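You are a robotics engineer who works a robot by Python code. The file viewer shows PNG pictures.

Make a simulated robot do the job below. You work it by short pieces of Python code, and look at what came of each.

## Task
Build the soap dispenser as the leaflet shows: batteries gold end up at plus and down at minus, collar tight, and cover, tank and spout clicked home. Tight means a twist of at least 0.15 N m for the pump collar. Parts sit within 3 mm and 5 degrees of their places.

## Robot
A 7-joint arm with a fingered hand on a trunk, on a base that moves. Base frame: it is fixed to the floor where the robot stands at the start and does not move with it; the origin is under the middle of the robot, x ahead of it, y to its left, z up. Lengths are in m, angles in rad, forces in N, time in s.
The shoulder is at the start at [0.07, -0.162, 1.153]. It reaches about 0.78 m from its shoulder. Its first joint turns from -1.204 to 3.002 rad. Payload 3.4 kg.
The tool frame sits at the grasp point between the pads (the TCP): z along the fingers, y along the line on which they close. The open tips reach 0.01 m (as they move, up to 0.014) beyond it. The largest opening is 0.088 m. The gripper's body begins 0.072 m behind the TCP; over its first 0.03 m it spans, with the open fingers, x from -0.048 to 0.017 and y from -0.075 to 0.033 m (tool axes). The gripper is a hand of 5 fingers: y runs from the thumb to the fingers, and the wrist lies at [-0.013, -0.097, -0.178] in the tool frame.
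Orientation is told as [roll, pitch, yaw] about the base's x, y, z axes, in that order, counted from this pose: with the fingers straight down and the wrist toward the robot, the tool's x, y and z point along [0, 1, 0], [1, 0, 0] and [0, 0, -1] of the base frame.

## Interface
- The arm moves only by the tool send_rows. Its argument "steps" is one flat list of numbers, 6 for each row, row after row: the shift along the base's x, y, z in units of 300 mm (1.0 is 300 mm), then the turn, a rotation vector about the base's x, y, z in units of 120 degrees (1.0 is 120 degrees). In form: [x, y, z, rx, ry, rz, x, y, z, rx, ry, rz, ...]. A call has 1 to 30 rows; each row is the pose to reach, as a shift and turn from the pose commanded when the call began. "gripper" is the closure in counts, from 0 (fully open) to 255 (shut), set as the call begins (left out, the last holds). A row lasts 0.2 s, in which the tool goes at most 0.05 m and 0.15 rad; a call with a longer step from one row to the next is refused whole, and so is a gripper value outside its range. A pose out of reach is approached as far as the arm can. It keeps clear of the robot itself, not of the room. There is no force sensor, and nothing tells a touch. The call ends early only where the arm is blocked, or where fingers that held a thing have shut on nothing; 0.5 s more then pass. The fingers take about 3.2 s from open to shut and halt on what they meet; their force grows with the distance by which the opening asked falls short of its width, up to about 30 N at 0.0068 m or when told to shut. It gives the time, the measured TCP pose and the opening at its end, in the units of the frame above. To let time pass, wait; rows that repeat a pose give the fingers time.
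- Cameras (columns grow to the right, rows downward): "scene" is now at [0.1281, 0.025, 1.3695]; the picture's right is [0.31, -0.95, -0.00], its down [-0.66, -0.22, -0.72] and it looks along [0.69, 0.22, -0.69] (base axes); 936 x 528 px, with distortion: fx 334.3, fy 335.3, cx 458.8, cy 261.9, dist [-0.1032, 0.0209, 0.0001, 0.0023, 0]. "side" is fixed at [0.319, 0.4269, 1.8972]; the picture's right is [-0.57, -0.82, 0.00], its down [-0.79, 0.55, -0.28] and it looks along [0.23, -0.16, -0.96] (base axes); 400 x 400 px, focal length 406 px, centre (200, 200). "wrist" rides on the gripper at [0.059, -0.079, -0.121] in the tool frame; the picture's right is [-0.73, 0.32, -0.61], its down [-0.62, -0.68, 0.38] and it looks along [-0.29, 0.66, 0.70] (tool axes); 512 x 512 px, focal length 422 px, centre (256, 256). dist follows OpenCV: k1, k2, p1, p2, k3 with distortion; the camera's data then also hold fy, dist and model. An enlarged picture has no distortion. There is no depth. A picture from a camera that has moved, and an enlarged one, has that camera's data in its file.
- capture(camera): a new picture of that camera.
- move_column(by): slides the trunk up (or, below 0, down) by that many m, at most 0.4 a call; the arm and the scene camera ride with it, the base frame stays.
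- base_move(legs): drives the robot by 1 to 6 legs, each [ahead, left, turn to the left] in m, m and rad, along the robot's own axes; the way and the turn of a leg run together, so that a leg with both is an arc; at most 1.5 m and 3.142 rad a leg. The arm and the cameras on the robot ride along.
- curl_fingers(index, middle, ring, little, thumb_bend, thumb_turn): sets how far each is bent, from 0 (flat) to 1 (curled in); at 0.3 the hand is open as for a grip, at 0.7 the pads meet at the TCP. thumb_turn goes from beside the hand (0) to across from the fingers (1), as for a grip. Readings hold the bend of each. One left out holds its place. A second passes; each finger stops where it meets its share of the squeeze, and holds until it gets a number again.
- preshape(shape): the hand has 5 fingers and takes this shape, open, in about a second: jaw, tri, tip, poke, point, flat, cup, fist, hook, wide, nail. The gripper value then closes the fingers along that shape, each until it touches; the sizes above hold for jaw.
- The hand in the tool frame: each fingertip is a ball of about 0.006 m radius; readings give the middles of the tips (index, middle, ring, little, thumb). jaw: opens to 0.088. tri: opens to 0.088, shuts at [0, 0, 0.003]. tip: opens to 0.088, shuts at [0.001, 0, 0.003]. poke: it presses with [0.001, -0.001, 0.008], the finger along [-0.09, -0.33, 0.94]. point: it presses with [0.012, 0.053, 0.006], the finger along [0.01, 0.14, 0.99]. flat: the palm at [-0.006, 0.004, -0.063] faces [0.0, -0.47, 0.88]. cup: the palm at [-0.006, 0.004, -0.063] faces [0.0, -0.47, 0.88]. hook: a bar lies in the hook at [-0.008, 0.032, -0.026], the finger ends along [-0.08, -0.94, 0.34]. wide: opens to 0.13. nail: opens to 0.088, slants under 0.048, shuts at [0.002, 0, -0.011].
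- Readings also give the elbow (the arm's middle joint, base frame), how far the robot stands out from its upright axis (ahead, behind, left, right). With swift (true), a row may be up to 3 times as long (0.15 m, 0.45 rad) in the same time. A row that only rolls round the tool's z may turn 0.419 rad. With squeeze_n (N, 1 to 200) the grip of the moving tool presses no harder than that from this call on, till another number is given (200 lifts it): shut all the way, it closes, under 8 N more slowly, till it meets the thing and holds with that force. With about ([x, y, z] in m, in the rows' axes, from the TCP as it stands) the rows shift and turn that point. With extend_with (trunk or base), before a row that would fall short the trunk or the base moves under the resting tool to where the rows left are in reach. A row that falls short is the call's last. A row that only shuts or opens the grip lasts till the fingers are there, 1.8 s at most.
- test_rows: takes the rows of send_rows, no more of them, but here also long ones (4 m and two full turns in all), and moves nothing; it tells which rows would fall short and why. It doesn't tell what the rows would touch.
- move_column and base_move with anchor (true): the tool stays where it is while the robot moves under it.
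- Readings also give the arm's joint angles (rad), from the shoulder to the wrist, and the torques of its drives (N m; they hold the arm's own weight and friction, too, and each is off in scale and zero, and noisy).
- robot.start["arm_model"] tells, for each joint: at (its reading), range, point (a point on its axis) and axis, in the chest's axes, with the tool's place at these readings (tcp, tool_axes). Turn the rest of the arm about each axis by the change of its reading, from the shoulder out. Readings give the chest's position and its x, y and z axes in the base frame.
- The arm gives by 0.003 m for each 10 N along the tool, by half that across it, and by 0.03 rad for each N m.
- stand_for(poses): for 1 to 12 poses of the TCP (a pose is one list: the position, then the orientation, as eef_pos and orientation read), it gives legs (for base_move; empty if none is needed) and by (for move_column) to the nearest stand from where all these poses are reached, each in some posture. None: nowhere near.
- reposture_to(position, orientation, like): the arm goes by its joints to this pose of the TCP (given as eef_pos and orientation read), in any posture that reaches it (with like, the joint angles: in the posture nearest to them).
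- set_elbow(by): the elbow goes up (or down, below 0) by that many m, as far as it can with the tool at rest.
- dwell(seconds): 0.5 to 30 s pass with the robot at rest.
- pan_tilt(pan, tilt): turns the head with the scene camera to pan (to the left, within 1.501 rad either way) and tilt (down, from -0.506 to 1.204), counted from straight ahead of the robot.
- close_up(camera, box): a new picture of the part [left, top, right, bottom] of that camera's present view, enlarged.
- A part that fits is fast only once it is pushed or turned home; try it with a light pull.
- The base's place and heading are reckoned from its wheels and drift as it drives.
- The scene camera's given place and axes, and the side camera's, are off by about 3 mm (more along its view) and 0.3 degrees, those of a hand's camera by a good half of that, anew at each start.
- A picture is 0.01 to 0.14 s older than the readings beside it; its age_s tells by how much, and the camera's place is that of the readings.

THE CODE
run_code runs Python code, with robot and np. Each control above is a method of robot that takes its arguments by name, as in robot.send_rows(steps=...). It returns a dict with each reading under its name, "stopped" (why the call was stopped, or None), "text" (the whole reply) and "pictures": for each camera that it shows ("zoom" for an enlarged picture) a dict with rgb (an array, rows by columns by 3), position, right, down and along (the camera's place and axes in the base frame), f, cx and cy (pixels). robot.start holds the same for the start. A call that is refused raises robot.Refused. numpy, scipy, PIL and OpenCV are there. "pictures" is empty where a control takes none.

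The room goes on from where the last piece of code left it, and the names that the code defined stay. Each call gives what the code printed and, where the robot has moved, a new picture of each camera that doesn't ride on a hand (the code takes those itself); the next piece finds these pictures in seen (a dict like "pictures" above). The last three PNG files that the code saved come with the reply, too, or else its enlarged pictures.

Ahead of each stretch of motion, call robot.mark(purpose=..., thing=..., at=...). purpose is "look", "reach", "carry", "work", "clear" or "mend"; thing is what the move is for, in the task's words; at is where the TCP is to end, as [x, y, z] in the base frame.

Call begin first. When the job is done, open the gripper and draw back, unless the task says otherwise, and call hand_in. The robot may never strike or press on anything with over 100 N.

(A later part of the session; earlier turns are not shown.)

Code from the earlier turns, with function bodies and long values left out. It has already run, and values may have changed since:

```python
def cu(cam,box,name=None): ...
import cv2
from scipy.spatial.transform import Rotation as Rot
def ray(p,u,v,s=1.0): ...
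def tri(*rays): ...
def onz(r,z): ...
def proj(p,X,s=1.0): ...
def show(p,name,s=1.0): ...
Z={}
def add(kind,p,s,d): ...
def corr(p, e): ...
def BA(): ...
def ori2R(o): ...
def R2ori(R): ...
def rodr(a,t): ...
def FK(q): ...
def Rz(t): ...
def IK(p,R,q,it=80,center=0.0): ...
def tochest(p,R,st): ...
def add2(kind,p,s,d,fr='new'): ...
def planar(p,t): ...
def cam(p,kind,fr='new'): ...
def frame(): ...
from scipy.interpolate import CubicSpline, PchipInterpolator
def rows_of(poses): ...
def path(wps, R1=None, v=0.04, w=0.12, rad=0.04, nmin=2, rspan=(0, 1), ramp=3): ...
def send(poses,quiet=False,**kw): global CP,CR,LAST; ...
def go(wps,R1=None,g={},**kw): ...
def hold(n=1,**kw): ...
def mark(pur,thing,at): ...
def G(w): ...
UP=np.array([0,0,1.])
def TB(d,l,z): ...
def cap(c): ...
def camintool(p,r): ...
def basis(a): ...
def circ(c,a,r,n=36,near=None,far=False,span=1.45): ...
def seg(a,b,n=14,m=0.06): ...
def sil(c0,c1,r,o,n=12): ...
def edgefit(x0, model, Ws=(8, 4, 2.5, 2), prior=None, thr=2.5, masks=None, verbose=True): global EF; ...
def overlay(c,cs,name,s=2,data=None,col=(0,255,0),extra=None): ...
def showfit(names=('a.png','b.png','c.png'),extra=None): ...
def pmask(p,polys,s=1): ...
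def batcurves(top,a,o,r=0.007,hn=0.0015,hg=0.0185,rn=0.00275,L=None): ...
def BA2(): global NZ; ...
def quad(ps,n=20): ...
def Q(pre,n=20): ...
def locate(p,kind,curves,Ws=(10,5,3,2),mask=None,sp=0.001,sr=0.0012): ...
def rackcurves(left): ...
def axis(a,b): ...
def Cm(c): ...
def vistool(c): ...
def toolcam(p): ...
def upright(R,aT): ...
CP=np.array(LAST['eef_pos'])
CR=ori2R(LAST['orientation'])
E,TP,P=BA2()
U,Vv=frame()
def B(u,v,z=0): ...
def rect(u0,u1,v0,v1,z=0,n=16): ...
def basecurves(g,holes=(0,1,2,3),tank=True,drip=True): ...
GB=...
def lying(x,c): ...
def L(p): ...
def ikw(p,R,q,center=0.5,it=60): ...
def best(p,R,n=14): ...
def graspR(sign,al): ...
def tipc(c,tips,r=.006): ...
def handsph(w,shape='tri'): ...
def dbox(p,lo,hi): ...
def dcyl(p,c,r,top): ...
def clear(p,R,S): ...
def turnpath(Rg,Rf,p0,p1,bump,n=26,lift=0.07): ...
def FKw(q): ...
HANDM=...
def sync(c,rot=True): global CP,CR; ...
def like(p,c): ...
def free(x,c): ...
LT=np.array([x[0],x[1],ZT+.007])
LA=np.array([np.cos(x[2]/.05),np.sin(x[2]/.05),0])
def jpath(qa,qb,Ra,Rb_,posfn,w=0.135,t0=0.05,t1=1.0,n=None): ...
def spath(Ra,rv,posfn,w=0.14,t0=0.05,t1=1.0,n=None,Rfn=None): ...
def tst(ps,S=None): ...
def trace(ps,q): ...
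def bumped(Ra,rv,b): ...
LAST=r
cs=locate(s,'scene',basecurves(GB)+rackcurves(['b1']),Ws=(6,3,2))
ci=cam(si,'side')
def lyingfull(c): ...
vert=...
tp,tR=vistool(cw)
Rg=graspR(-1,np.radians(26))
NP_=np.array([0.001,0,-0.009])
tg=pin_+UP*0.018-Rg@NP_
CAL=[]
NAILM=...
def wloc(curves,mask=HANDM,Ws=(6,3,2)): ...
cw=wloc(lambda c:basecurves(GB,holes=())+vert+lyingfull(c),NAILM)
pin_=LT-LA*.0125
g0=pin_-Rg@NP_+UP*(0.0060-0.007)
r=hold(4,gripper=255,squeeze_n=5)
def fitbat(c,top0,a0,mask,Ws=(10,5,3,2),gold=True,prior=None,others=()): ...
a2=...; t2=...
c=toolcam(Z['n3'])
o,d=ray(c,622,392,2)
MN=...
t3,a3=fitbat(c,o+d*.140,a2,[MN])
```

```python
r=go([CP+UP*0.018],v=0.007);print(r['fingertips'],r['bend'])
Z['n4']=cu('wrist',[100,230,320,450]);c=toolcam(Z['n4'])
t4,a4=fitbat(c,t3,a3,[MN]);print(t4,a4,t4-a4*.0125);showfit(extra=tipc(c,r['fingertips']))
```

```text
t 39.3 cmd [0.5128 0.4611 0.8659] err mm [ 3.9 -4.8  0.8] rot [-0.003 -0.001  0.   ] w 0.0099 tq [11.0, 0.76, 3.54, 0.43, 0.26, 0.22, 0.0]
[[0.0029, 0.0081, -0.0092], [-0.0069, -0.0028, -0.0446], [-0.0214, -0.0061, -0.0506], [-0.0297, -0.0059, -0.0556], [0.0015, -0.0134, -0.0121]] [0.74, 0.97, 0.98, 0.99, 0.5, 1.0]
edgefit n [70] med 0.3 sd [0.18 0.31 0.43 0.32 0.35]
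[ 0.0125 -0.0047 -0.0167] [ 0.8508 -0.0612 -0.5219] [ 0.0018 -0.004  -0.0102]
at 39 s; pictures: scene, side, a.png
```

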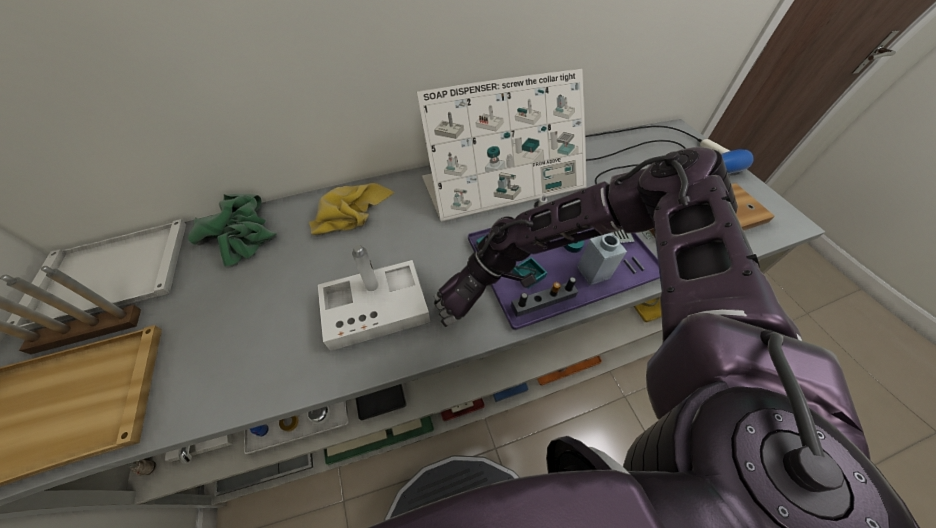

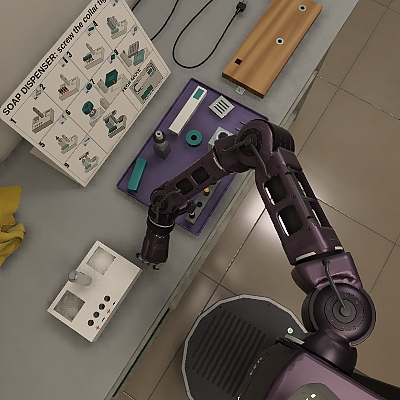

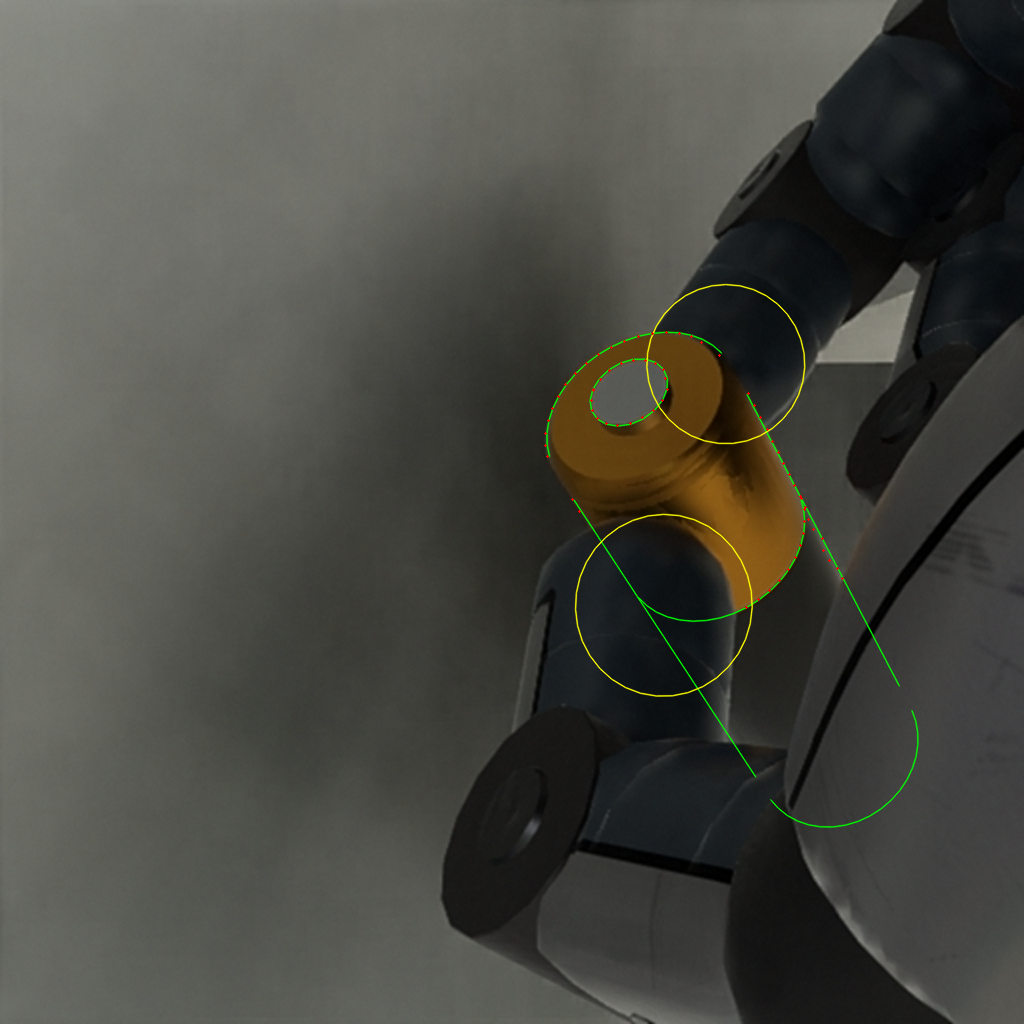

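```python
rr=robot.capture(camera='wrist');print({k:v for k,v in rr.items() if k!='pictures'})
Z['n5']=cu('wrist',[100,230,320,450]);c=toolcam(Z['n5'])
t5,a5=fitbat(c,t4,a4,[MN]);print(t5,a5,t5-a5*.0125);showfit()
```

```text
{'stopped': None, 'text': 'taken', 'taken': ''}
edgefit n [70] med 0.28 sd [0.18 0.31 0.42 0.31 0.34]
[ 0.0125 -0.0047 -0.0166] [ 0.8513 -0.0623 -0.521 ] [ 0.0018 -0.0039 -0.0101]
at 39 s; pictures: a.png
```

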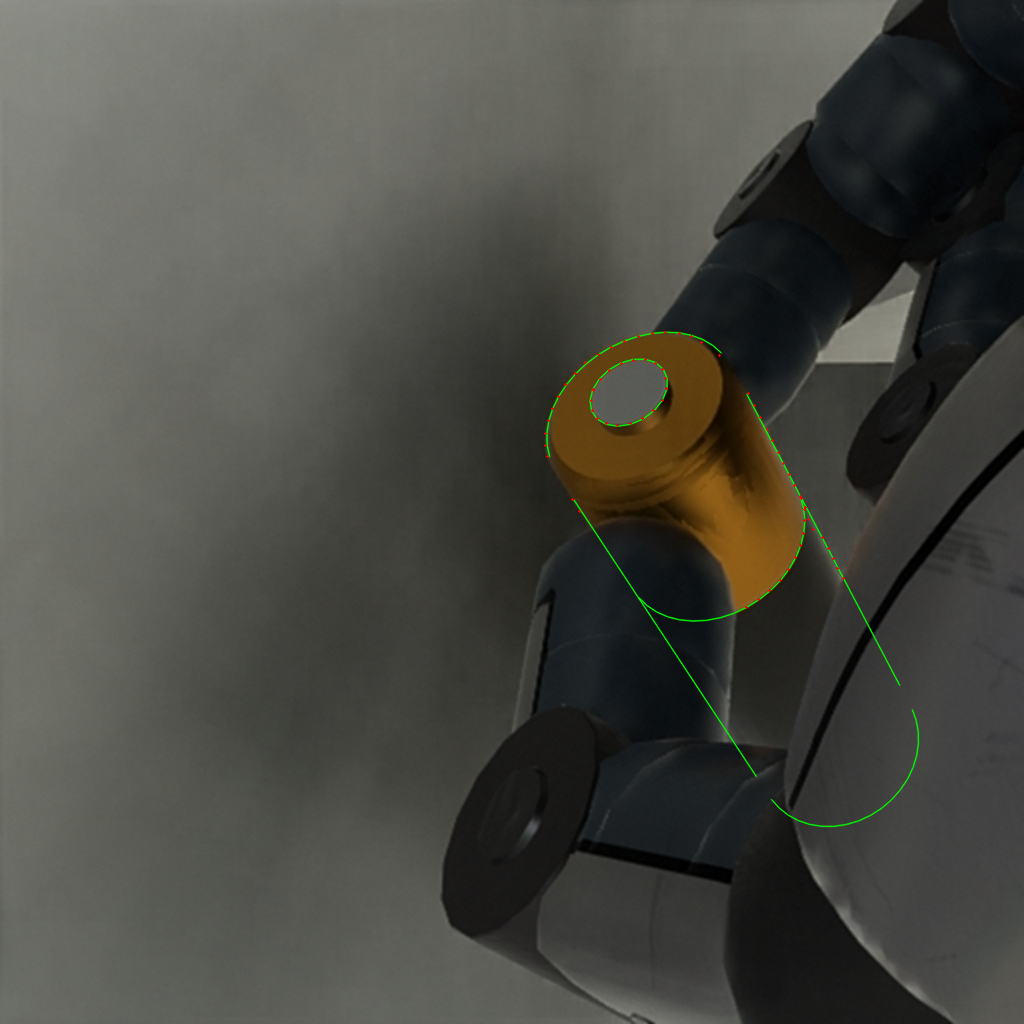

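```python
def handsph(w,shape='tri'):
    h=w/2+.006;S=[]
    def chain(ps,r):
        for a,b in zip(ps[:-1],ps[1:]):
            for t in np.linspace(0,1,4):S.append([*(np.array(a)*(1-t)+np.array(b)*t),r])
    def ext(x0,x1,dz=0):
        S.append([x0,h,.004+dz,.0062]);chain([(x0,h+.004,-.012+dz),(x1,.5*h+.024,-.035+dz/2),(x1,.025,-.064)],.008)
    if shape=='nail':
        S.append([.002,h,-.009,.006]);chain([(.003,h+.012,-.014),(.008,h+.027,-.03),(.011,.027,-.062)],.008)
        S.append([.001,-h,-.01,.006]);chain([(0,-h-.008,-.013),(0,-h-.02,-.02),(0,-.035,-.05)],.009)
    else:
        ext(.006 if shape!='tip' else .001,.011)
        S.append([0,-h,.004,.007]);chain([(0,-h-.006,-.012),(0,-h*.7-.016,-.04)],.01)
    chain([(0,-h*.6-.02,-.055),(0,-.03,-.09)],.018)
    if shape in('nail','tip'): chain([(-.007,-.003,-.044),(-.007,.004,-.025),(-.008,.027,-.022),(-.006,.026,-.062)],.008)
    else: ext(-.008,-.006)
    if shape!='jaw':
        chain([(-.021,-.005,-.05),(-.023,0,-.03),(-.023,.020,-.025),(-.023,.022,-.066)],.008);chain([(-.031,-.006,-.055),(-.035,-.003,-.04),(-.038,.013,-.036),(-.039,.017,-.072)],.008)
    else: ext(-.023,-.023,-.003);ext(-.036,-.039,-.014)
    for xx in (0,-.028):chain([(xx,.008,-.08),(xx,-.04,-.11)],.02)
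    chain([(-.013,-.06,-.13),(-.013,-.097,-.178)],.04)
    chain([(.063,-.087,-.136),(.03,-.08,-.15)],.016)
    return np.array(S)
def vis(X,o,p,R,S):
    C=p+S[:,:3]@R.T;d=(o-X)/np.linalg.norm(o-X);t=(C-X)@d
    return ((np.linalg.norm(C-X-np.outer(np.maximum(t,0),d),axis=1)-S[:,3]).min()*1000).round(1)
SN=handsph(.012,'nail');botT=t5-a5*.0505
def finalR(az):
    R=upright(CR,a5)
    for i in range(6):R=upright(R,a5)
    a0=np.arctan2(-R[:,2]@U,R[:,2]@Vv);return Rz(np.radians(az)-a0)@R
for az in (40,55,70,85,100):
    Rf=finalR(az);pe=P['h1']+UP*.004-Rf@botT
    print(az,vis(P['h1']+UP*.004,cs['position'],pe,Rf,SN),vis(P['h1']+UP*.004,ci['position'],pe,Rf,SN),clear(pe-UP*.016,Rf,SN),ikw(pe,Rf,[.5,.5,-1.2,1.9,-.3,-.6,2.3]))
Rf=finalR(80);pe=P['h1']+UP*.008-Rf@botT
rv2=Rot.from_matrix(Rf@CR.T).as_rotvec();pf2=PchipInterpolator([0,.28,.85,1],[CP,CP+UP*.07-U*.01,pe+UP*.010+U*.015,pe])
ps2=spath(CR.copy(),rv2,pf2)
for p,R in ps2:
    b=p+R@botT;print(L(b).round(),np.degrees(np.arcsin((R@a5)[2])).round(),vis(b,cs['position'],p,R,SN),vis(b,ci['position'],p,R,SN),clear(p,R,SN))
tst(ps2,SN)
```

```text
40 -8.0 3.1 {'table': (37.7, 53), 'base': (-3.5, 53), 'post': (38.8, 4)} (array([ 0.0338, -0.148 , -0.7487,  1.7971, -0.8753, -1.1287,  2.1109]), np.float64(3.0941030974885837e-16), np.float64(0.2534569208442487))
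55 -12.8 4.2 {'table': (37.7, 53), 'base': (-3.5, 53), 'post': (33.7, 4)} (array([ 0.1046,  0.0317, -0.7739,  1.8851, -0.5451, -1.0283,  1.9553]), np.float64(6.132235436150362e-16), np.float64(0.3854048047514438))
70 -11.1 2.3 {'table': (37.7, 53), 'base': (-3.5, 53), 'post': (33.2, 6)} (array([ 0.4001,  0.338 , -1.0605,  1.9062, -0.2396, -0.9571,  2.1314]), np.float64(3.053331821797398e-16), np.float64(0.45662402985258654))
85 -5.8 0.2 {'table': (37.7, 53), 'base': (-3.5, 53), 'post': (26.8, 33)} (array([ 0.6508,  0.4945, -1.2869,  1.8587, -0.0093, -0.7006,  2.1633]), np.float64(2.8238972410693396e-16), np.float64(0.6545395593744145))
100 -6.4 -1.9 {'table': (37.7, 53), 'base': (-3.5, 53), 'post': (11.3, 62)} (array([ 0.9029,  0.5531, -1.5309,  1.7465,  0.2337, -0.3734,  2.0776]), np.float64(1.6588514255027848e-16), np.float64(0.7667298635799866))
[221.  28. -16.] 5.0 -2.3 0.6 {'table': (22.0, 0), 'base': (12.3, 41), 'post': (118.2, 53)}
[221.  28.  -5.] 5.0 -1.9 0.5 {'table': (33.1, 0), 'base': (19.8, 29), 'post': (118.0, 53)}
[222.  30.  10.] 7.0 -1.4 -2.0 {'table': (49.3, 10), 'base': (26.3, 1), 'post': (116.2, 53)}
[224.  32.  23.] 9.0 -5.0 -6.4 {'table': (62.6, 10), 'base': (36.2, 0), 'post': (114.8, 53)}
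[225.  33.  34.] 12.0 -5.6 -5.1 {'table': (73.4, 10), 'base': (45.3, 0), 'post': (113.8, 53)}
[225.  34.  40.] 15.0 -2.5 -0.7 {'table': (80.4, 10), 'base': (52.2, 0), 'post': (113.4, 53)}
[225.  34.  41.] 18.0 -5.9 -3.3 {'table': (82.3, 10), 'base': (54.8, 0), 'post': (112.4, 41)}
[222.  35.  39.] 22.0 -5.1 -7.1 {'table': (81.8, 10), 'base': (54.4, 0), 'post': (107.7, 41)}
[214.  36.  37.] 26.0 -4.6 -5.0 {'table': (81.5, 10), 'base': (50.1, 9), 'post': (98.9, 41)}
[201.  37.  35.] 30.0 -3.7 -4.8 {'table': (81.3, 10), 'base': (43.5, 10), 'post': (86.3, 29)}
[185.  39.  33.] 35.0 -0.7 -5.5 {'table': (81.2, 10), 'base': (40.0, 10), 'post': (71.2, 29)}
[167.  40.  31.] 39.0 0.5 -4.8 {'table': (81.2, 10), 'base': (40.0, 10), 'post': (55.3, 29)}
[148.  41.  29.] 44.0 2.0 -6.5 {'table': (81.3, 13), 'base': (40.1, 13), 'post': (40.4, 29)}
[128.  42.  27.] 49.0 4.0 -5.5 {'table': (81.7, 10), 'base': (40.5, 10), 'post': (27.9, 41)}
[108.  43.  25.] 54.0 3.1 -3.9 {'table': (82.1, 10), 'base': (40.9, 10), 'post': (18.8, 41)}
[90. 43. 23.] 59.0 1.6 -3.4 {'table': (82.8, 10), 'base': (41.6, 10), 'post': (15.3, 43)}
[74. 42. 22.] 64.0 0.1 -1.6 {'table': (83.5, 10), 'base': (42.3, 10), 'post': (14.1, 44)}
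[61. 40. 20.] 69.0 -1.6 0.6 {'table': (81.2, 53), 'base': (40.0, 53), 'post': (14.9, 45)}
[52. 37. 19.] 74.0 -2.3 2.9 {'table': (77.2, 53), 'base': (36.0, 53), 'post': (18.1, 45)}
[45. 34. 16.] 80.0 -2.4 4.0 {'table': (71.5, 53), 'base': (30.3, 53), 'post': (22.6, 45)}
[39. 30. 12.] 85.0 -4.1 2.2 {'table': (64.4, 53), 'base': (23.2, 53), 'post': (26.5, 33)}
[35. 28.  9.] 89.0 -6.3 1.3 {'table': (59.6, 53), 'base': (18.4, 53), 'post': (29.0, 33)}
code46:40: RuntimeWarning: invalid value encountered in arcsin
  b=p+R@botT;print(L(b).round(),np.degrees(np.arcsin((R@a5)[2])).round(),vis(b,cs['position'],p,R,SN),vis(b,ci['position'],p,R,SN),clear(p,R,SN))
[34. 27.  8.] nan -7.2 1.0 {'table': (57.7, 53), 'base': (16.5, 53), 'post': (30.0, 33)}
23 every row is in reach [(22.0, 0), (12.3, 41), (14.1, 44)]
at 39 s; pictures: scene, side
```

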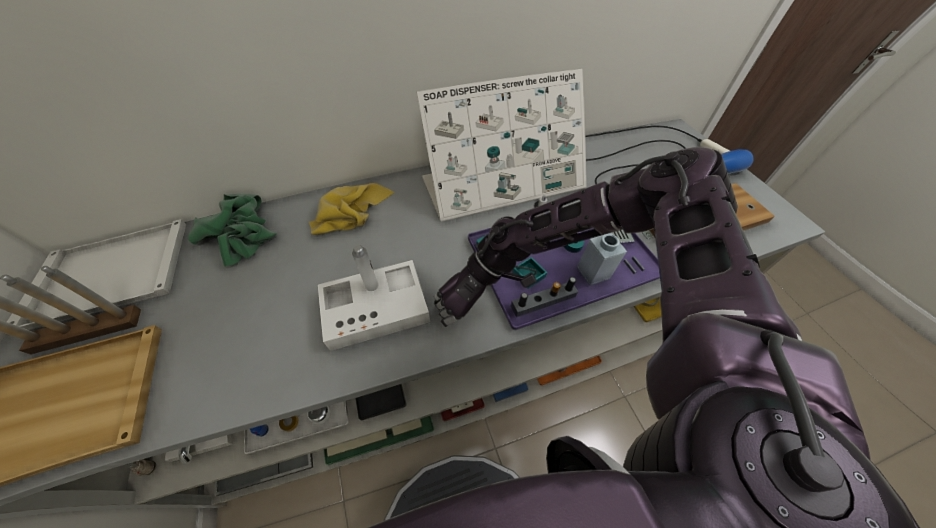

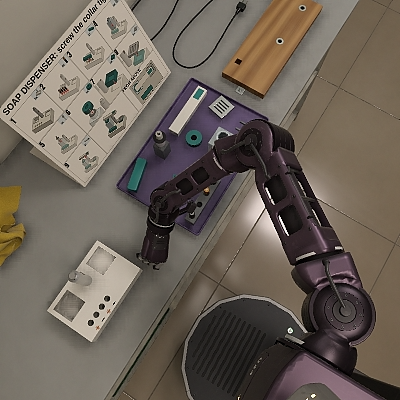

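```python
mark('carry','battery (gold end up)',pe-UP*.02)
pm,Rm=ps2[13];pm=pm-Vv*.010
ps=spath(CR.copy(),Rot.from_matrix(Rm@CR.T).as_rotvec(),PchipInterpolator([0,.4,1],[CP,CP+UP*.058-U*.008,pm]),t0=0.08)
print(len(ps),[min(clear(p,R,SN)[k] for p,R in ps) for k in ('table','base','post')],[L(p+R@botT).round() for p,R in ps])
r=send(ps);print(r['fingertips'],r['joint angles'])
Z['n6']=cu('wrist',[140,250,360,470]);show(Z['n6'],'a.png',2)
Z['s6']=cu('scene',[300,255,460,355],'b.png')
Z['i6']=cu('side',[45,235,155,345]);show(Z['i6'],'c.png',2.5)
```

```text
15 [(21.7, 0), (12.1, 41), (36.7, 41)] [array([221.,  28., -16.]), array([221.,  28.,  -6.]), array([223.,  30.,   7.]), array([224.,  32.,  18.]), array([225.,  33.,  26.]), array([225.,  34.,  30.]), array([224.,  34.,  31.]), array([219.,  34.,  32.]), array([211.,  35.,  32.]), array([199.,  35.,  32.]), array([184.,  34.,  31.]), array([167.,  34.,  30.]), array([148.,  33.,  29.]), array([134.,  33.,  27.]), array([128.,  32.,  27.])]
t 43.2 cmd [0.4723 0.577  0.9391] err mm [ 3.1 -4.   1.8] rot [-0.003  0.002  0.   ] w 0.0099 tq [9.88, 1.73, 4.27, 1.98, 0.03, 0.63, 0.04]
[[0.0029, 0.0081, -0.0092], [-0.0069, -0.0028, -0.0446], [-0.0214, -0.0061, -0.0506], [-0.0297, -0.0059, -0.0556], [0.0015, -0.0134, -0.0121]] [1.019, 0.848, -1.649, 1.864, 0.288, -0.021, 1.26]
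at 43 s; pictures: scene, side, a.png, b.png, c.png
```

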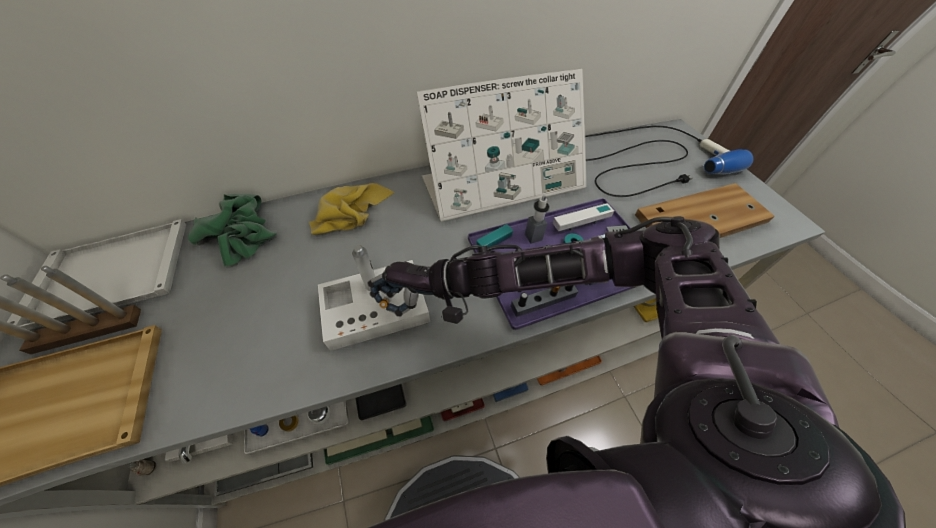

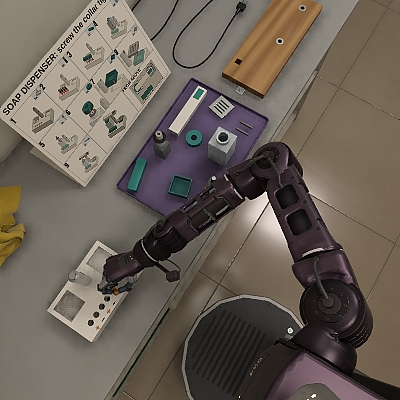

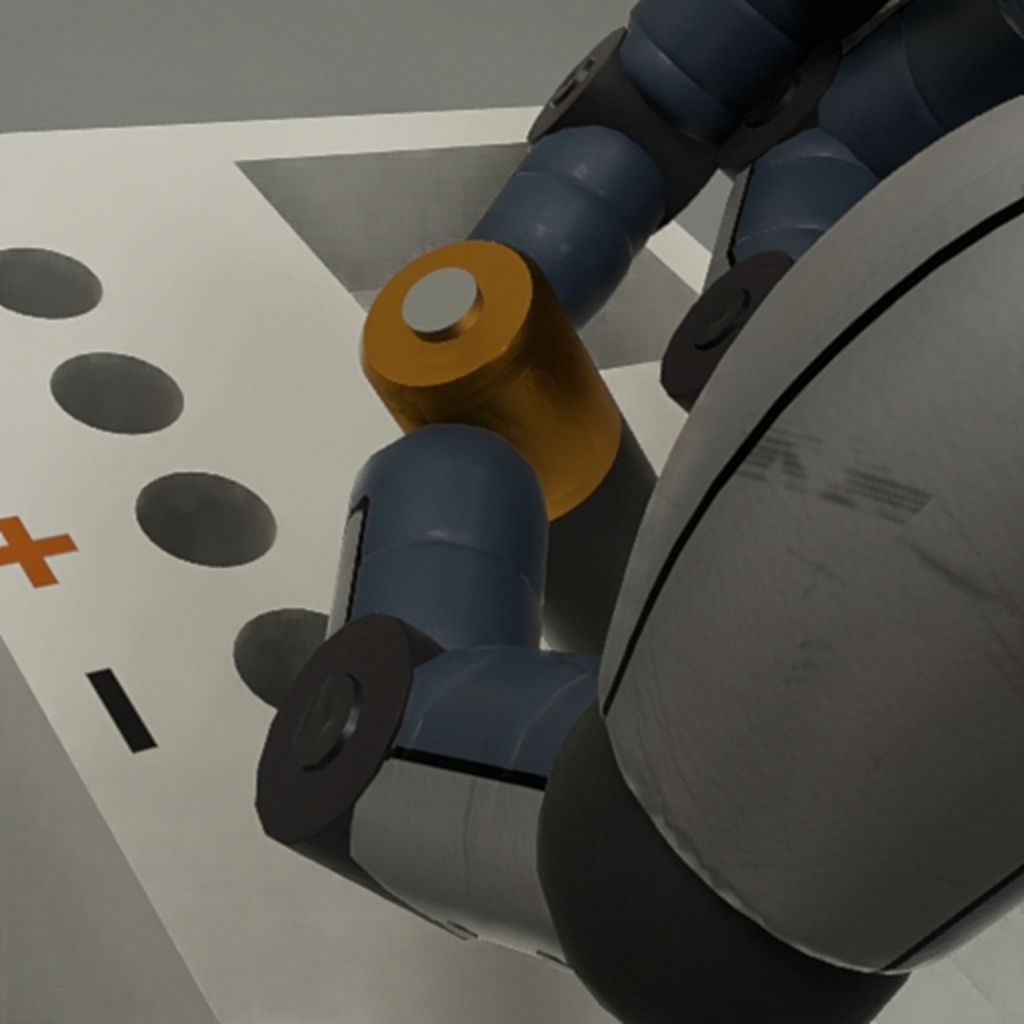

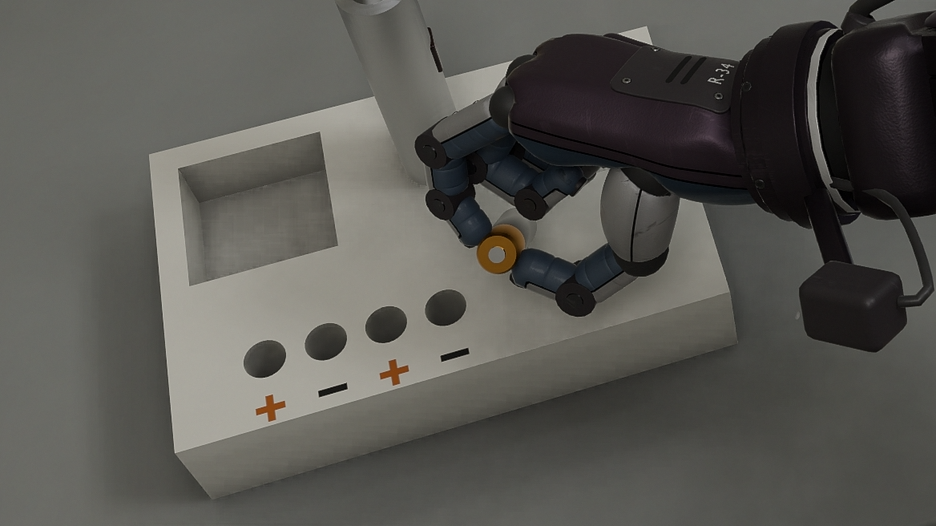

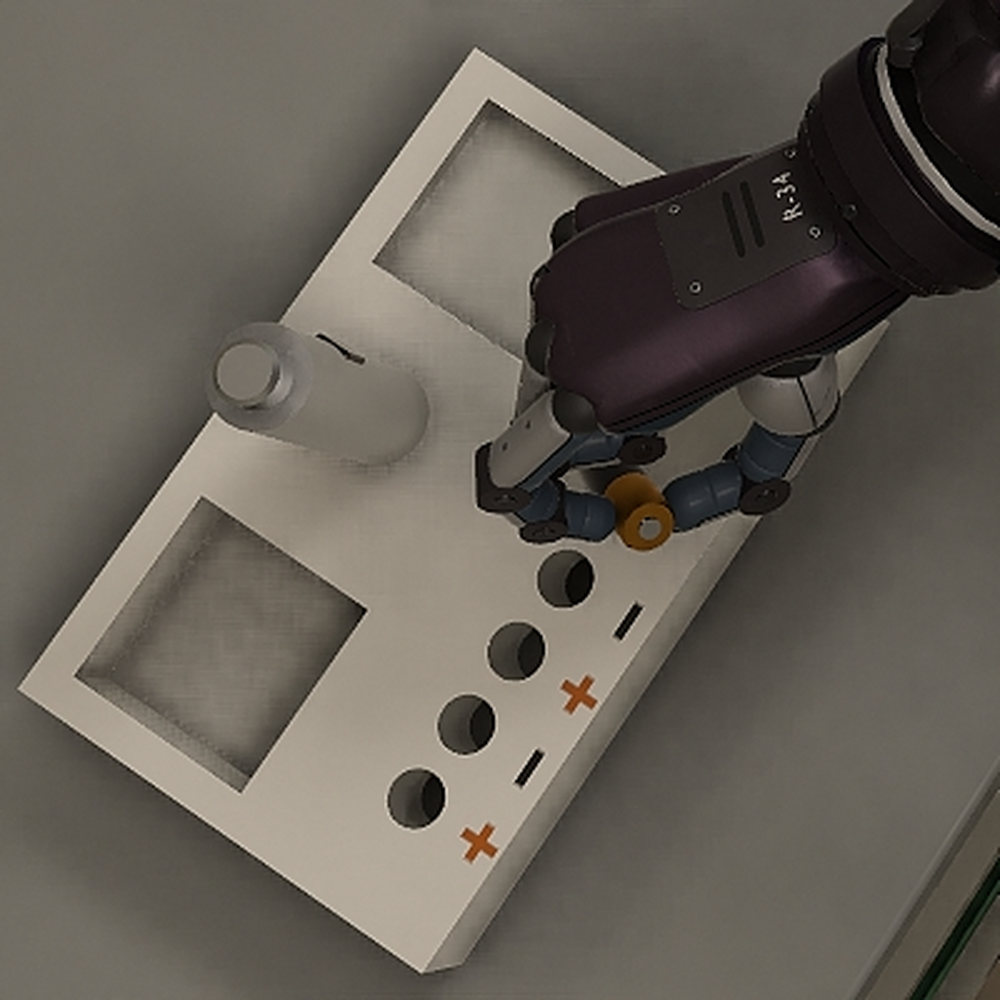

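```python
cw=wloc(basecurves(GB),NAILM)
cs=locate(Z['s6'],'scene',basecurves(GB),Ws=(6,3,2),mask=pmask(Z['s6'],[[(340,0),(430,0),(450,70),(560,25),(936,0),(936,360),(790,330),(720,210),(670,280),(580,320),(470,260),(410,170)]]))
ci=cam(Z['i6'],'side');x=edgefit([0,0],lambda x:[(corr(ci,np.array([x[0],x[1],0,0,0,0])),basecurves(GB))],Ws=(3,2));print(x);ci=corr(ci,np.array([x[0],x[1],0,0,0,0]));SIDE=ci
s2=like(cu('scene',[350,280,420,325]),cs);i2=like(cu('side',[85,262,145,322]),ci);w2=like(Z['n6'],cw)
t0,e=tri(ray(cs,496,254),ray(ci,650,528,2.5),ray(w2,440,301,2));print(L(t0),e)
tp,tR=vistool(cw)
def remask(m,pa,pb):
    s=pb['f']/pa['f'];M=np.array([[s,0,pb['cx']-s*pa['cx']],[0,s,pb['cy']-s*pa['cy']]])
    return cv2.warpAffine(m.astype(np.uint8),M,pb['rgb'].shape[1::-1],flags=cv2.INTER_NEAREST,borderMode=cv2.BORDER_REPLICATE)>0
mks=remask(pmask(cs,[[(420,130),(500,200),(488,228),(476,250),(420,230)],[(522,248),(600,240),(600,320),(510,285)],[(505,190),(560,190),(545,222),(520,220)]]),cs,s2)
mki=remask(pmask(ci,[[(500,400),(680,400),(670,470),(615,466),(605,500),(615,545),(500,560)],[(664,490),(750,440),(750,540),(672,535)]],2.5),ci,i2)
t,a=fitbat(w2,t0,tR@a5,[remask(MN,Z['n3'],w2),mks,mki],Ws=(6,4,2.5,2),others=(s2,i2));showfit()
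topT=tR.T@(t-tp);aT=tR.T@a;print(topT,aT,t5,a5)
```

```text
edgefit n [201] med 0.22 sd [0.27 0.27 0.41 1.   1.   0.92]
 loc wrist [ 0.5 -1.2  0.4  0.7  0.8  0.5]
 vis-cmd [ 3.6 -2.9  1.2]  vis-read (tool) [-0.5  0.9  0.9]
edgefit n [265] med 0.01 sd [0.53 0.55 0.41 0.82 0.82 0.61]
 loc scene [-0.2  0.1 -0.  -0.3  0.   0.3]
edgefit n [354] med 0.0 sd [0.05 0.05]
[-0.0001 -0.0001]
[126.3416   3.0029  64.4643] 0.0004729085079700871
edgefit n [70, 81, 63] med 0.33 sd [0.04 0.05 0.06 0.14 0.14]
[ 0.0118 -0.0035 -0.0147] [ 0.8703 -0.0547 -0.4895] [ 0.0125 -0.0047 -0.0166] [ 0.8513 -0.0623 -0.521 ]
at 43 s; pictures: a.png, b.png, c.png
```

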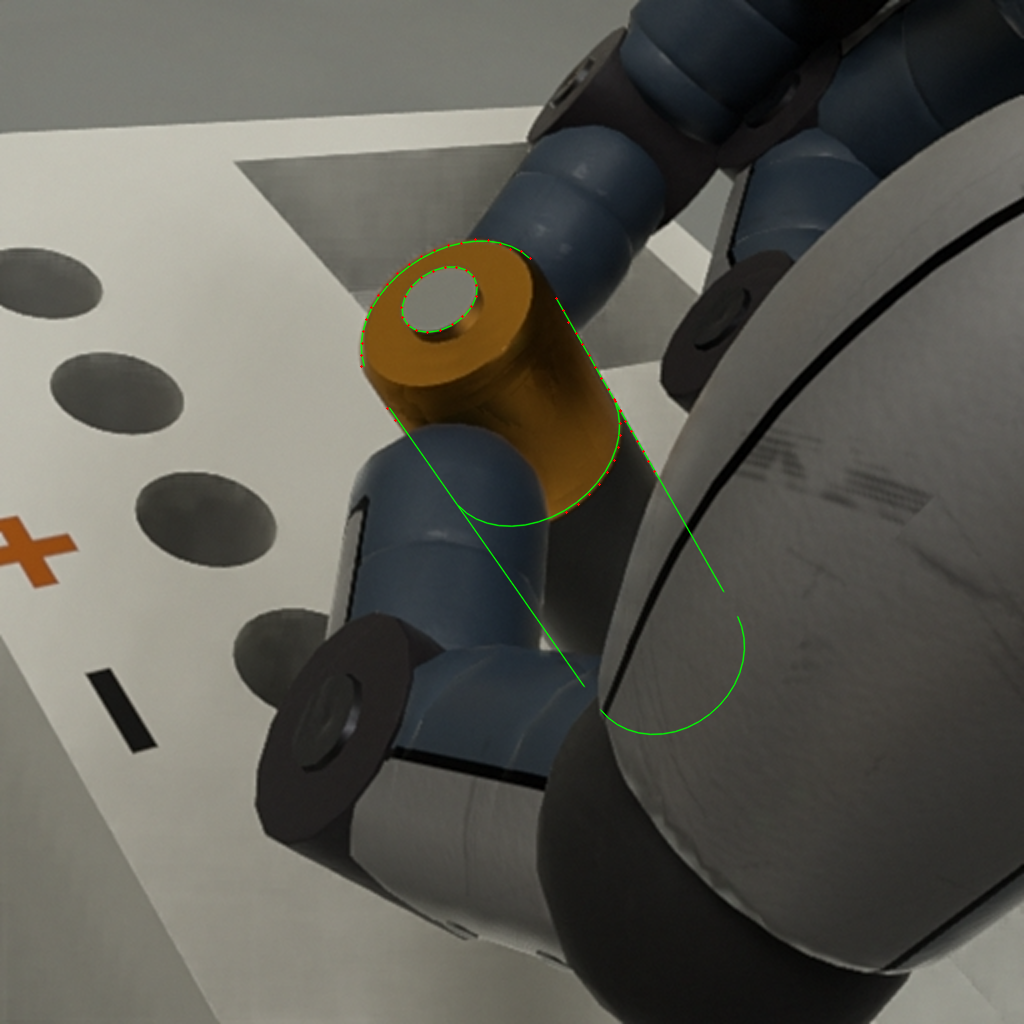

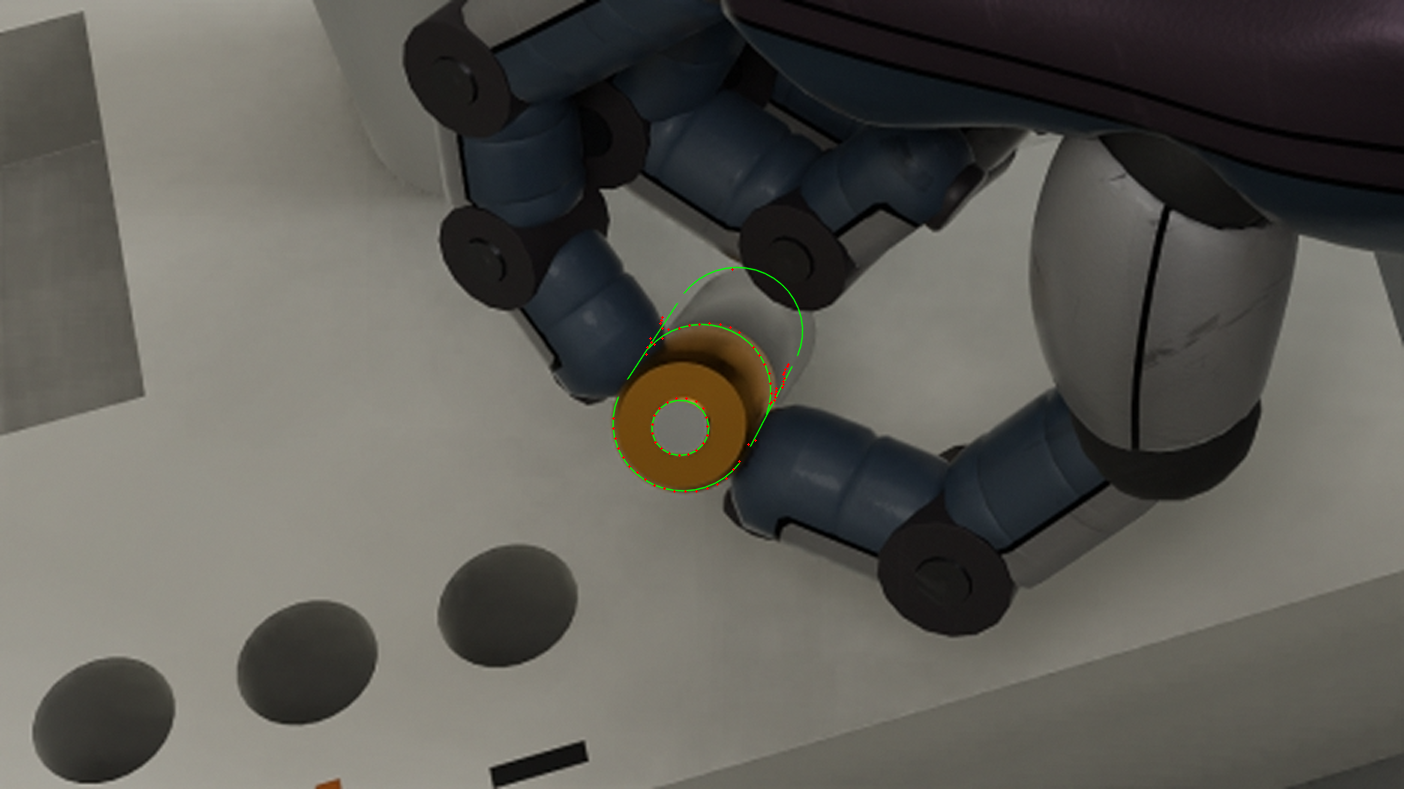

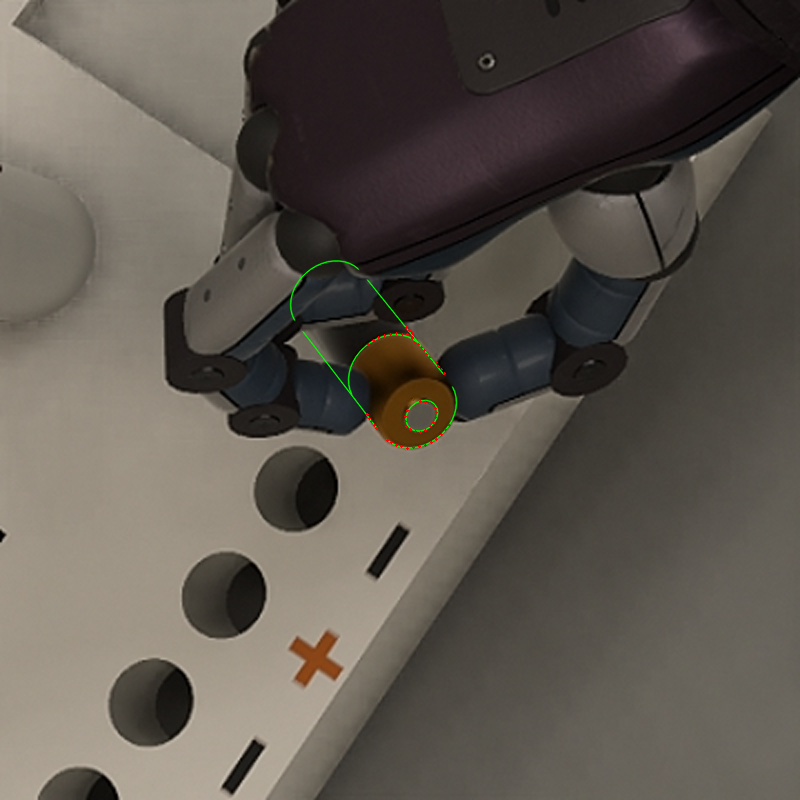

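```python
def avg(camname,box,n=4):
    ps=[cu(camname,box) for i in range(n)];p=dict(ps[0]);p['rgb']=np.mean([q['rgb'].astype(float) for q in ps],0).round().astype(np.uint8);return p
s2=like(avg('scene',[360,285,410,317]),cs);s2['rgb']=np.clip((s2['rgb'].astype(float)-20)*2.0,0,255).astype(np.uint8)
def fitbat2(cams,top0,a0,masks,Ws=(6,4,2.5,2),gold=True,thr=0.8,so=0.0002):
    a0,e1,e2=basis(np.array(a0,float))
    def ax(x): v=a0+e1*x[3]/.05+e2*x[4]/.05;return v/np.linalg.norm(v)
    def cur(x,c):
        a=ax(x);t=x[:3];o=c['position']
        if gold: return [circ(t,a,.0028,20),circ(t-a*.0025,a,.007,near=o,far=True),circ(t-a*.0177,a,.00705,near=o,span=1.4),circ(t-a*.0498,a,.007,60,near=o)]+sil(t-a*.003,t-a*.049,.007,o,30)
        return [circ(t,a,.0050,20),circ(t-a*.0012,a,.0069,near=o,far=True),circ(t-a*.0328,a,.00705,near=o,span=1.4),circ(t-a*.0481,a,.007,60,near=o)]+sil(t-a*.002,t-a*.047,.007,o,30)
    n=len(cams)
    x=edgefit([*top0,0,0]+[0,0]*n,lambda x:[(corr(k,np.array([x[5+2*i],x[6+2*i],0,0,0,0])),cur(x,k)) for i,k in enumerate(cams)],masks=masks,Ws=Ws,thr=thr,prior=lambda x:x[5:]/so);print(x[5:]*1000)
    return x[:3],ax(x)
mks=remask(pmask(cs,[[(420,130),(492,200),(490,228),(476,250),(420,230)],[(522,248),(600,240),(600,320),(510,285)],[(512,190),(560,190),(545,222),(524,221),(512,208)]]),cs,s2)
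b=t-a*.0505+cs['right']*.0012+cs['down']*.0004
t,a=fitbat2([w2,s2,i2],t,t-b,[remask(MN,Z['n3'],w2),mks,mki]);showfit()
topT=tR.T@(t-tp);aT=tR.T@a;print(topT,aT)
```

```text
edgefit n [70, 103, 64] med 0.29 sd [0.15 0.16 0.26 0.09 0.08 0.12 0.18 0.13 0.12 0.15 0.13]
[ 0.0125 -0.0221 -0.097   0.0392  0.0581 -0.0784]
[ 0.0119 -0.0034 -0.0146] [ 0.8803 -0.0329 -0.4733]
at 43 s; pictures: a.png, b.png, c.png
```

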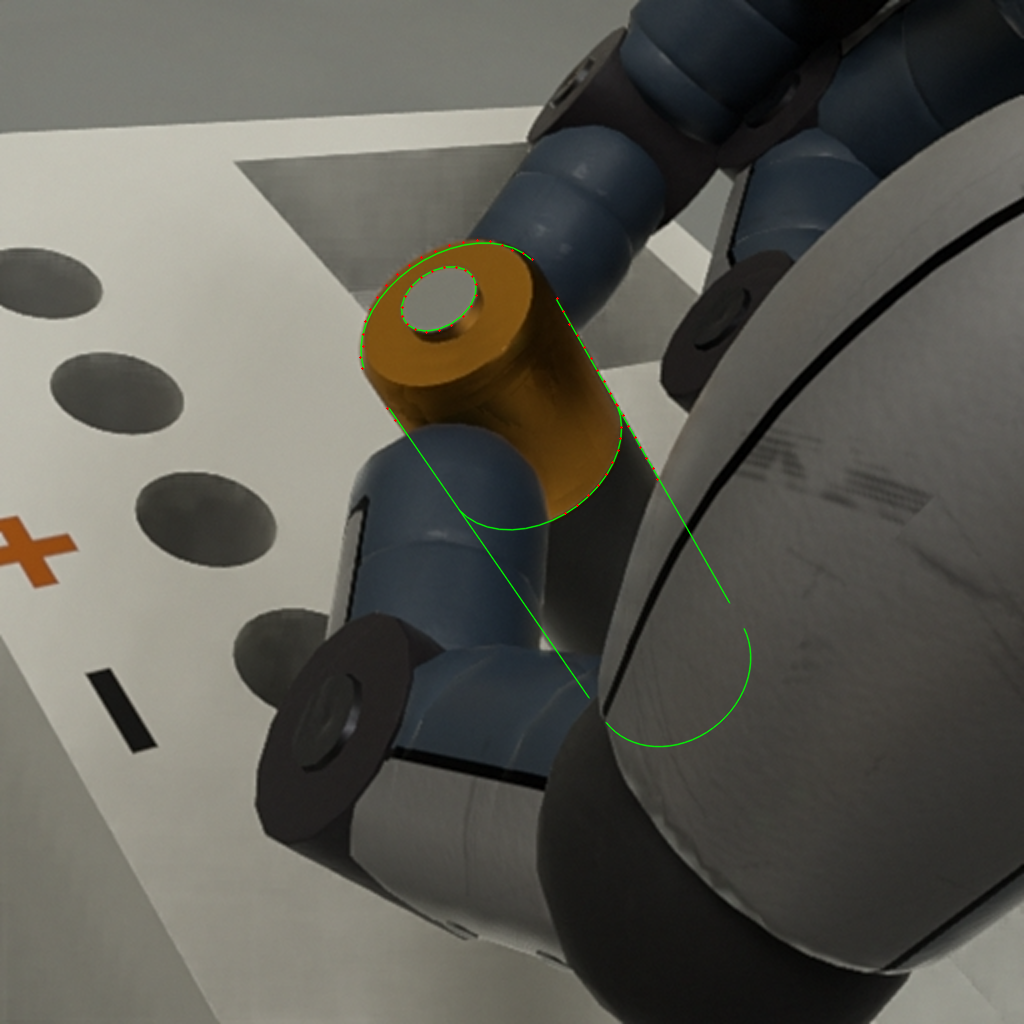

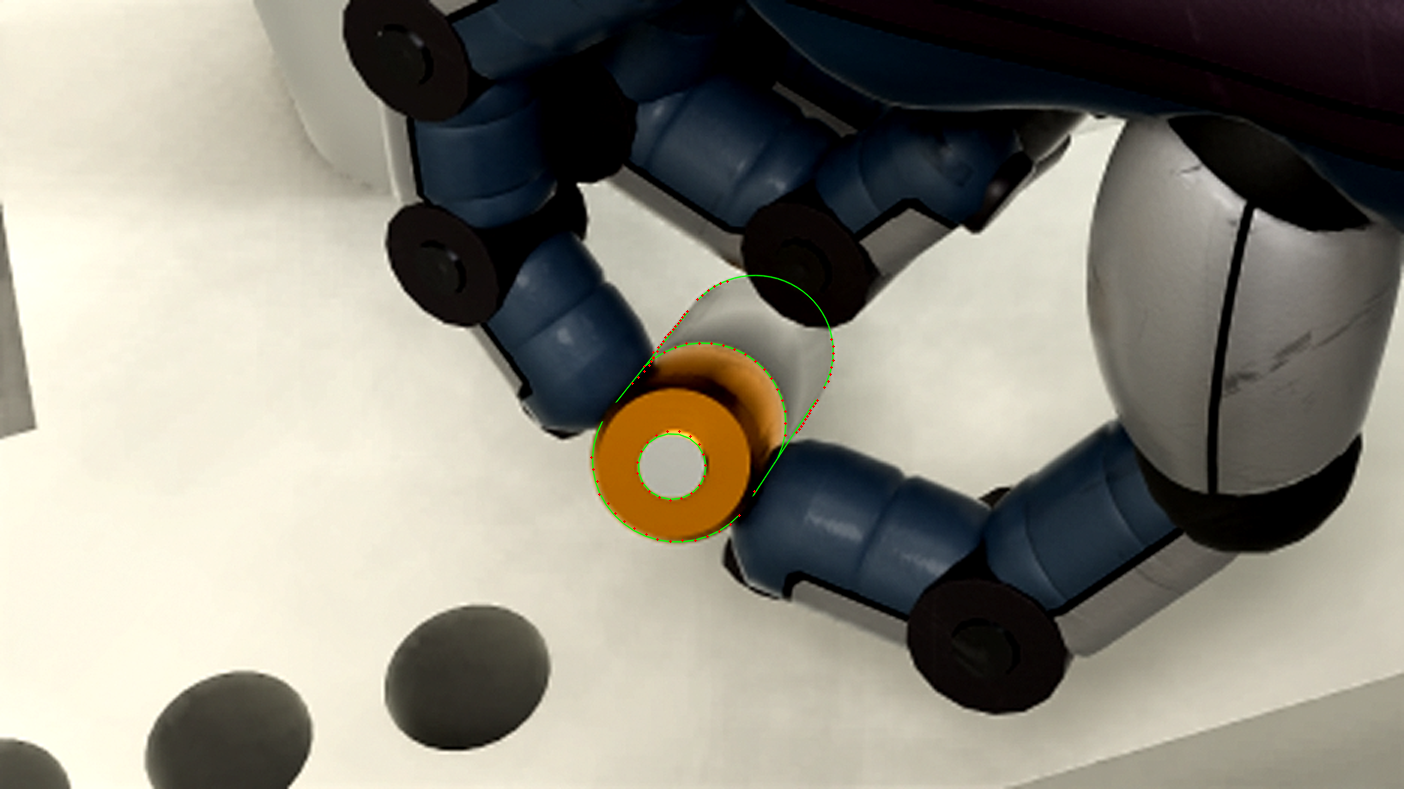

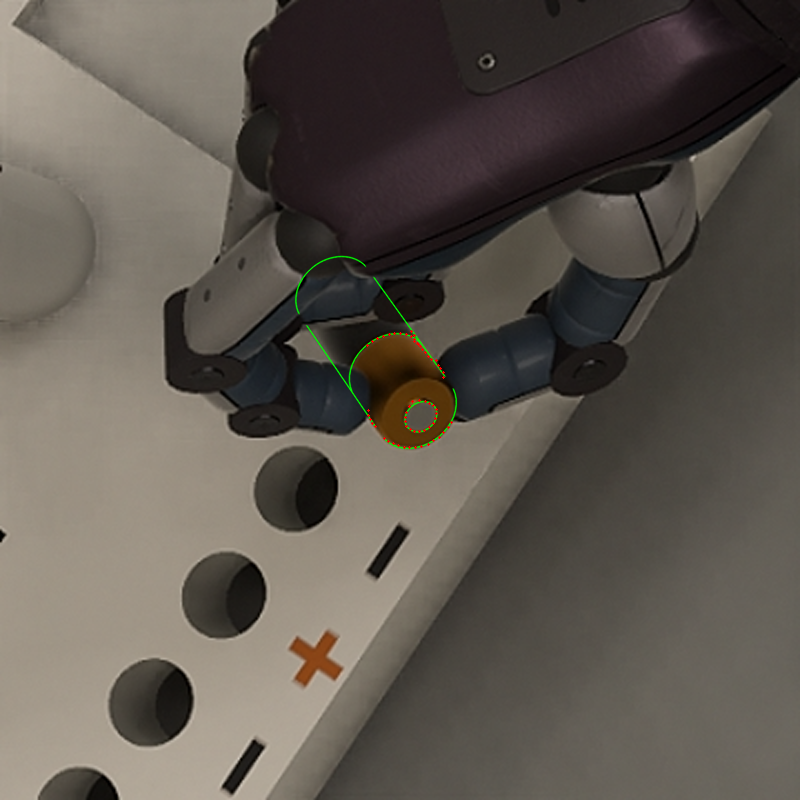

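```python
sync(cw);a5=aT.copy();botT=topT-aT*.0505
HOLE=[B(GB[12]+i*GB[13],GB[14]) for i in range(4)]
Rf=finalR(65);pe=HOLE[0]+UP*.005-Rf@botT
ps=spath(CR.copy(),Rot.from_matrix(Rf@CR.T).as_rotvec(),PchipInterpolator([0,.75,1],[CP,pe+UP*.008+U*.012-Vv*.004,pe]),t0=0,t1=.95)
t_=robot.test_rows(steps=rows_of(ps))['text'];print(t_[:100],[min(clear(p,R,SN)[k] for p,R in ps) for k in ('table','base','post')],[L(p+R@botT).round() for p,R in ps]);assert t_.startswith('every')
r=send(ps);print(r['joint angles'])
cw=wloc(basecurves(GB),NAILM);tp,tR=vistool(cw)
def batdraw(t,a,c): return [circ(t,a,.0028,20),circ(t-a*.0498,a,.007)]+sil(t-a*.003,t-a*.049,.007,c['position'],30)
t=tp+tR@topT;a=tR@aT;print(L(t-a*.0505)-L(HOLE[0]),a@U,a@Vv)
showfit(extra=batdraw(t,a,cw))
s=cu('scene',[300,270,420,350]);cs=locate(s,'scene',basecurves(GB),Ws=(8,4,2));overlay(cs,batdraw(t,a,cs),'b.png',1.5,extra=basecurves(GB))
i2=like(cu('side',[55,285,122,352]),SIDE);overlay(i2,batdraw(t,a,i2),'c.png',2.5,extra=basecurves(GB))
```

```text
sync mm [ 3.6 -2.9  1.2] [-0.003   0.0019  0.0004]
every row is in reach
fingertips at the last pose, as now bent (base frame): [[0.466, 0.659, 0.936], [(54.4, 53), (13.2, 53), (26.3, 41)] [array([129.,  36.,  27.]), array([120.,  35.,  25.]), array([107.,  35.,  23.]), array([95., 34., 21.]), array([83., 33., 19.]), array([73., 31., 17.]), array([63., 30., 16.]), array([54., 29., 14.]), array([46., 28., 12.]), array([39., 27.,  9.]), array([35., 27.,  6.]), array([34., 27.,  5.])]
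t 46.0 cmd [0.4571 0.6672 0.9288] err mm [-0.7 -0.7  0.7] rot [-0.003 -0.001 -0.003] w 0.0085 tq [5.04, -3.39, 0.33, 4.65, -0.4, 0.8, -0.01]
[0.084, 0.096, -0.698, 1.908, -0.316, -0.824, 1.747]
edgefit n [77] med 0.02 sd [0.27 0.31 0.35 1.14 1.12 0.93]
 loc wrist [ 1.3 -0.1  0.6  0.   0.4  0.2]
 vis-cmd [ 0.5 -1.7 -0.6]  vis-read (tool) [-1.6  1.3 -0.3]
[ 1.8955 -0.3265  4.4235] -0.0037209414573768566 0.0014670043020332205
edgefit n [244] med 0.06 sd [0.53 0.54 0.3  0.82 0.8  0.5 ]
 loc scene [-0.2  0.1 -0.1 -0.2  0.   0.1]
at 46 s; pictures: scene, side, a.png, b.png, c.png
```

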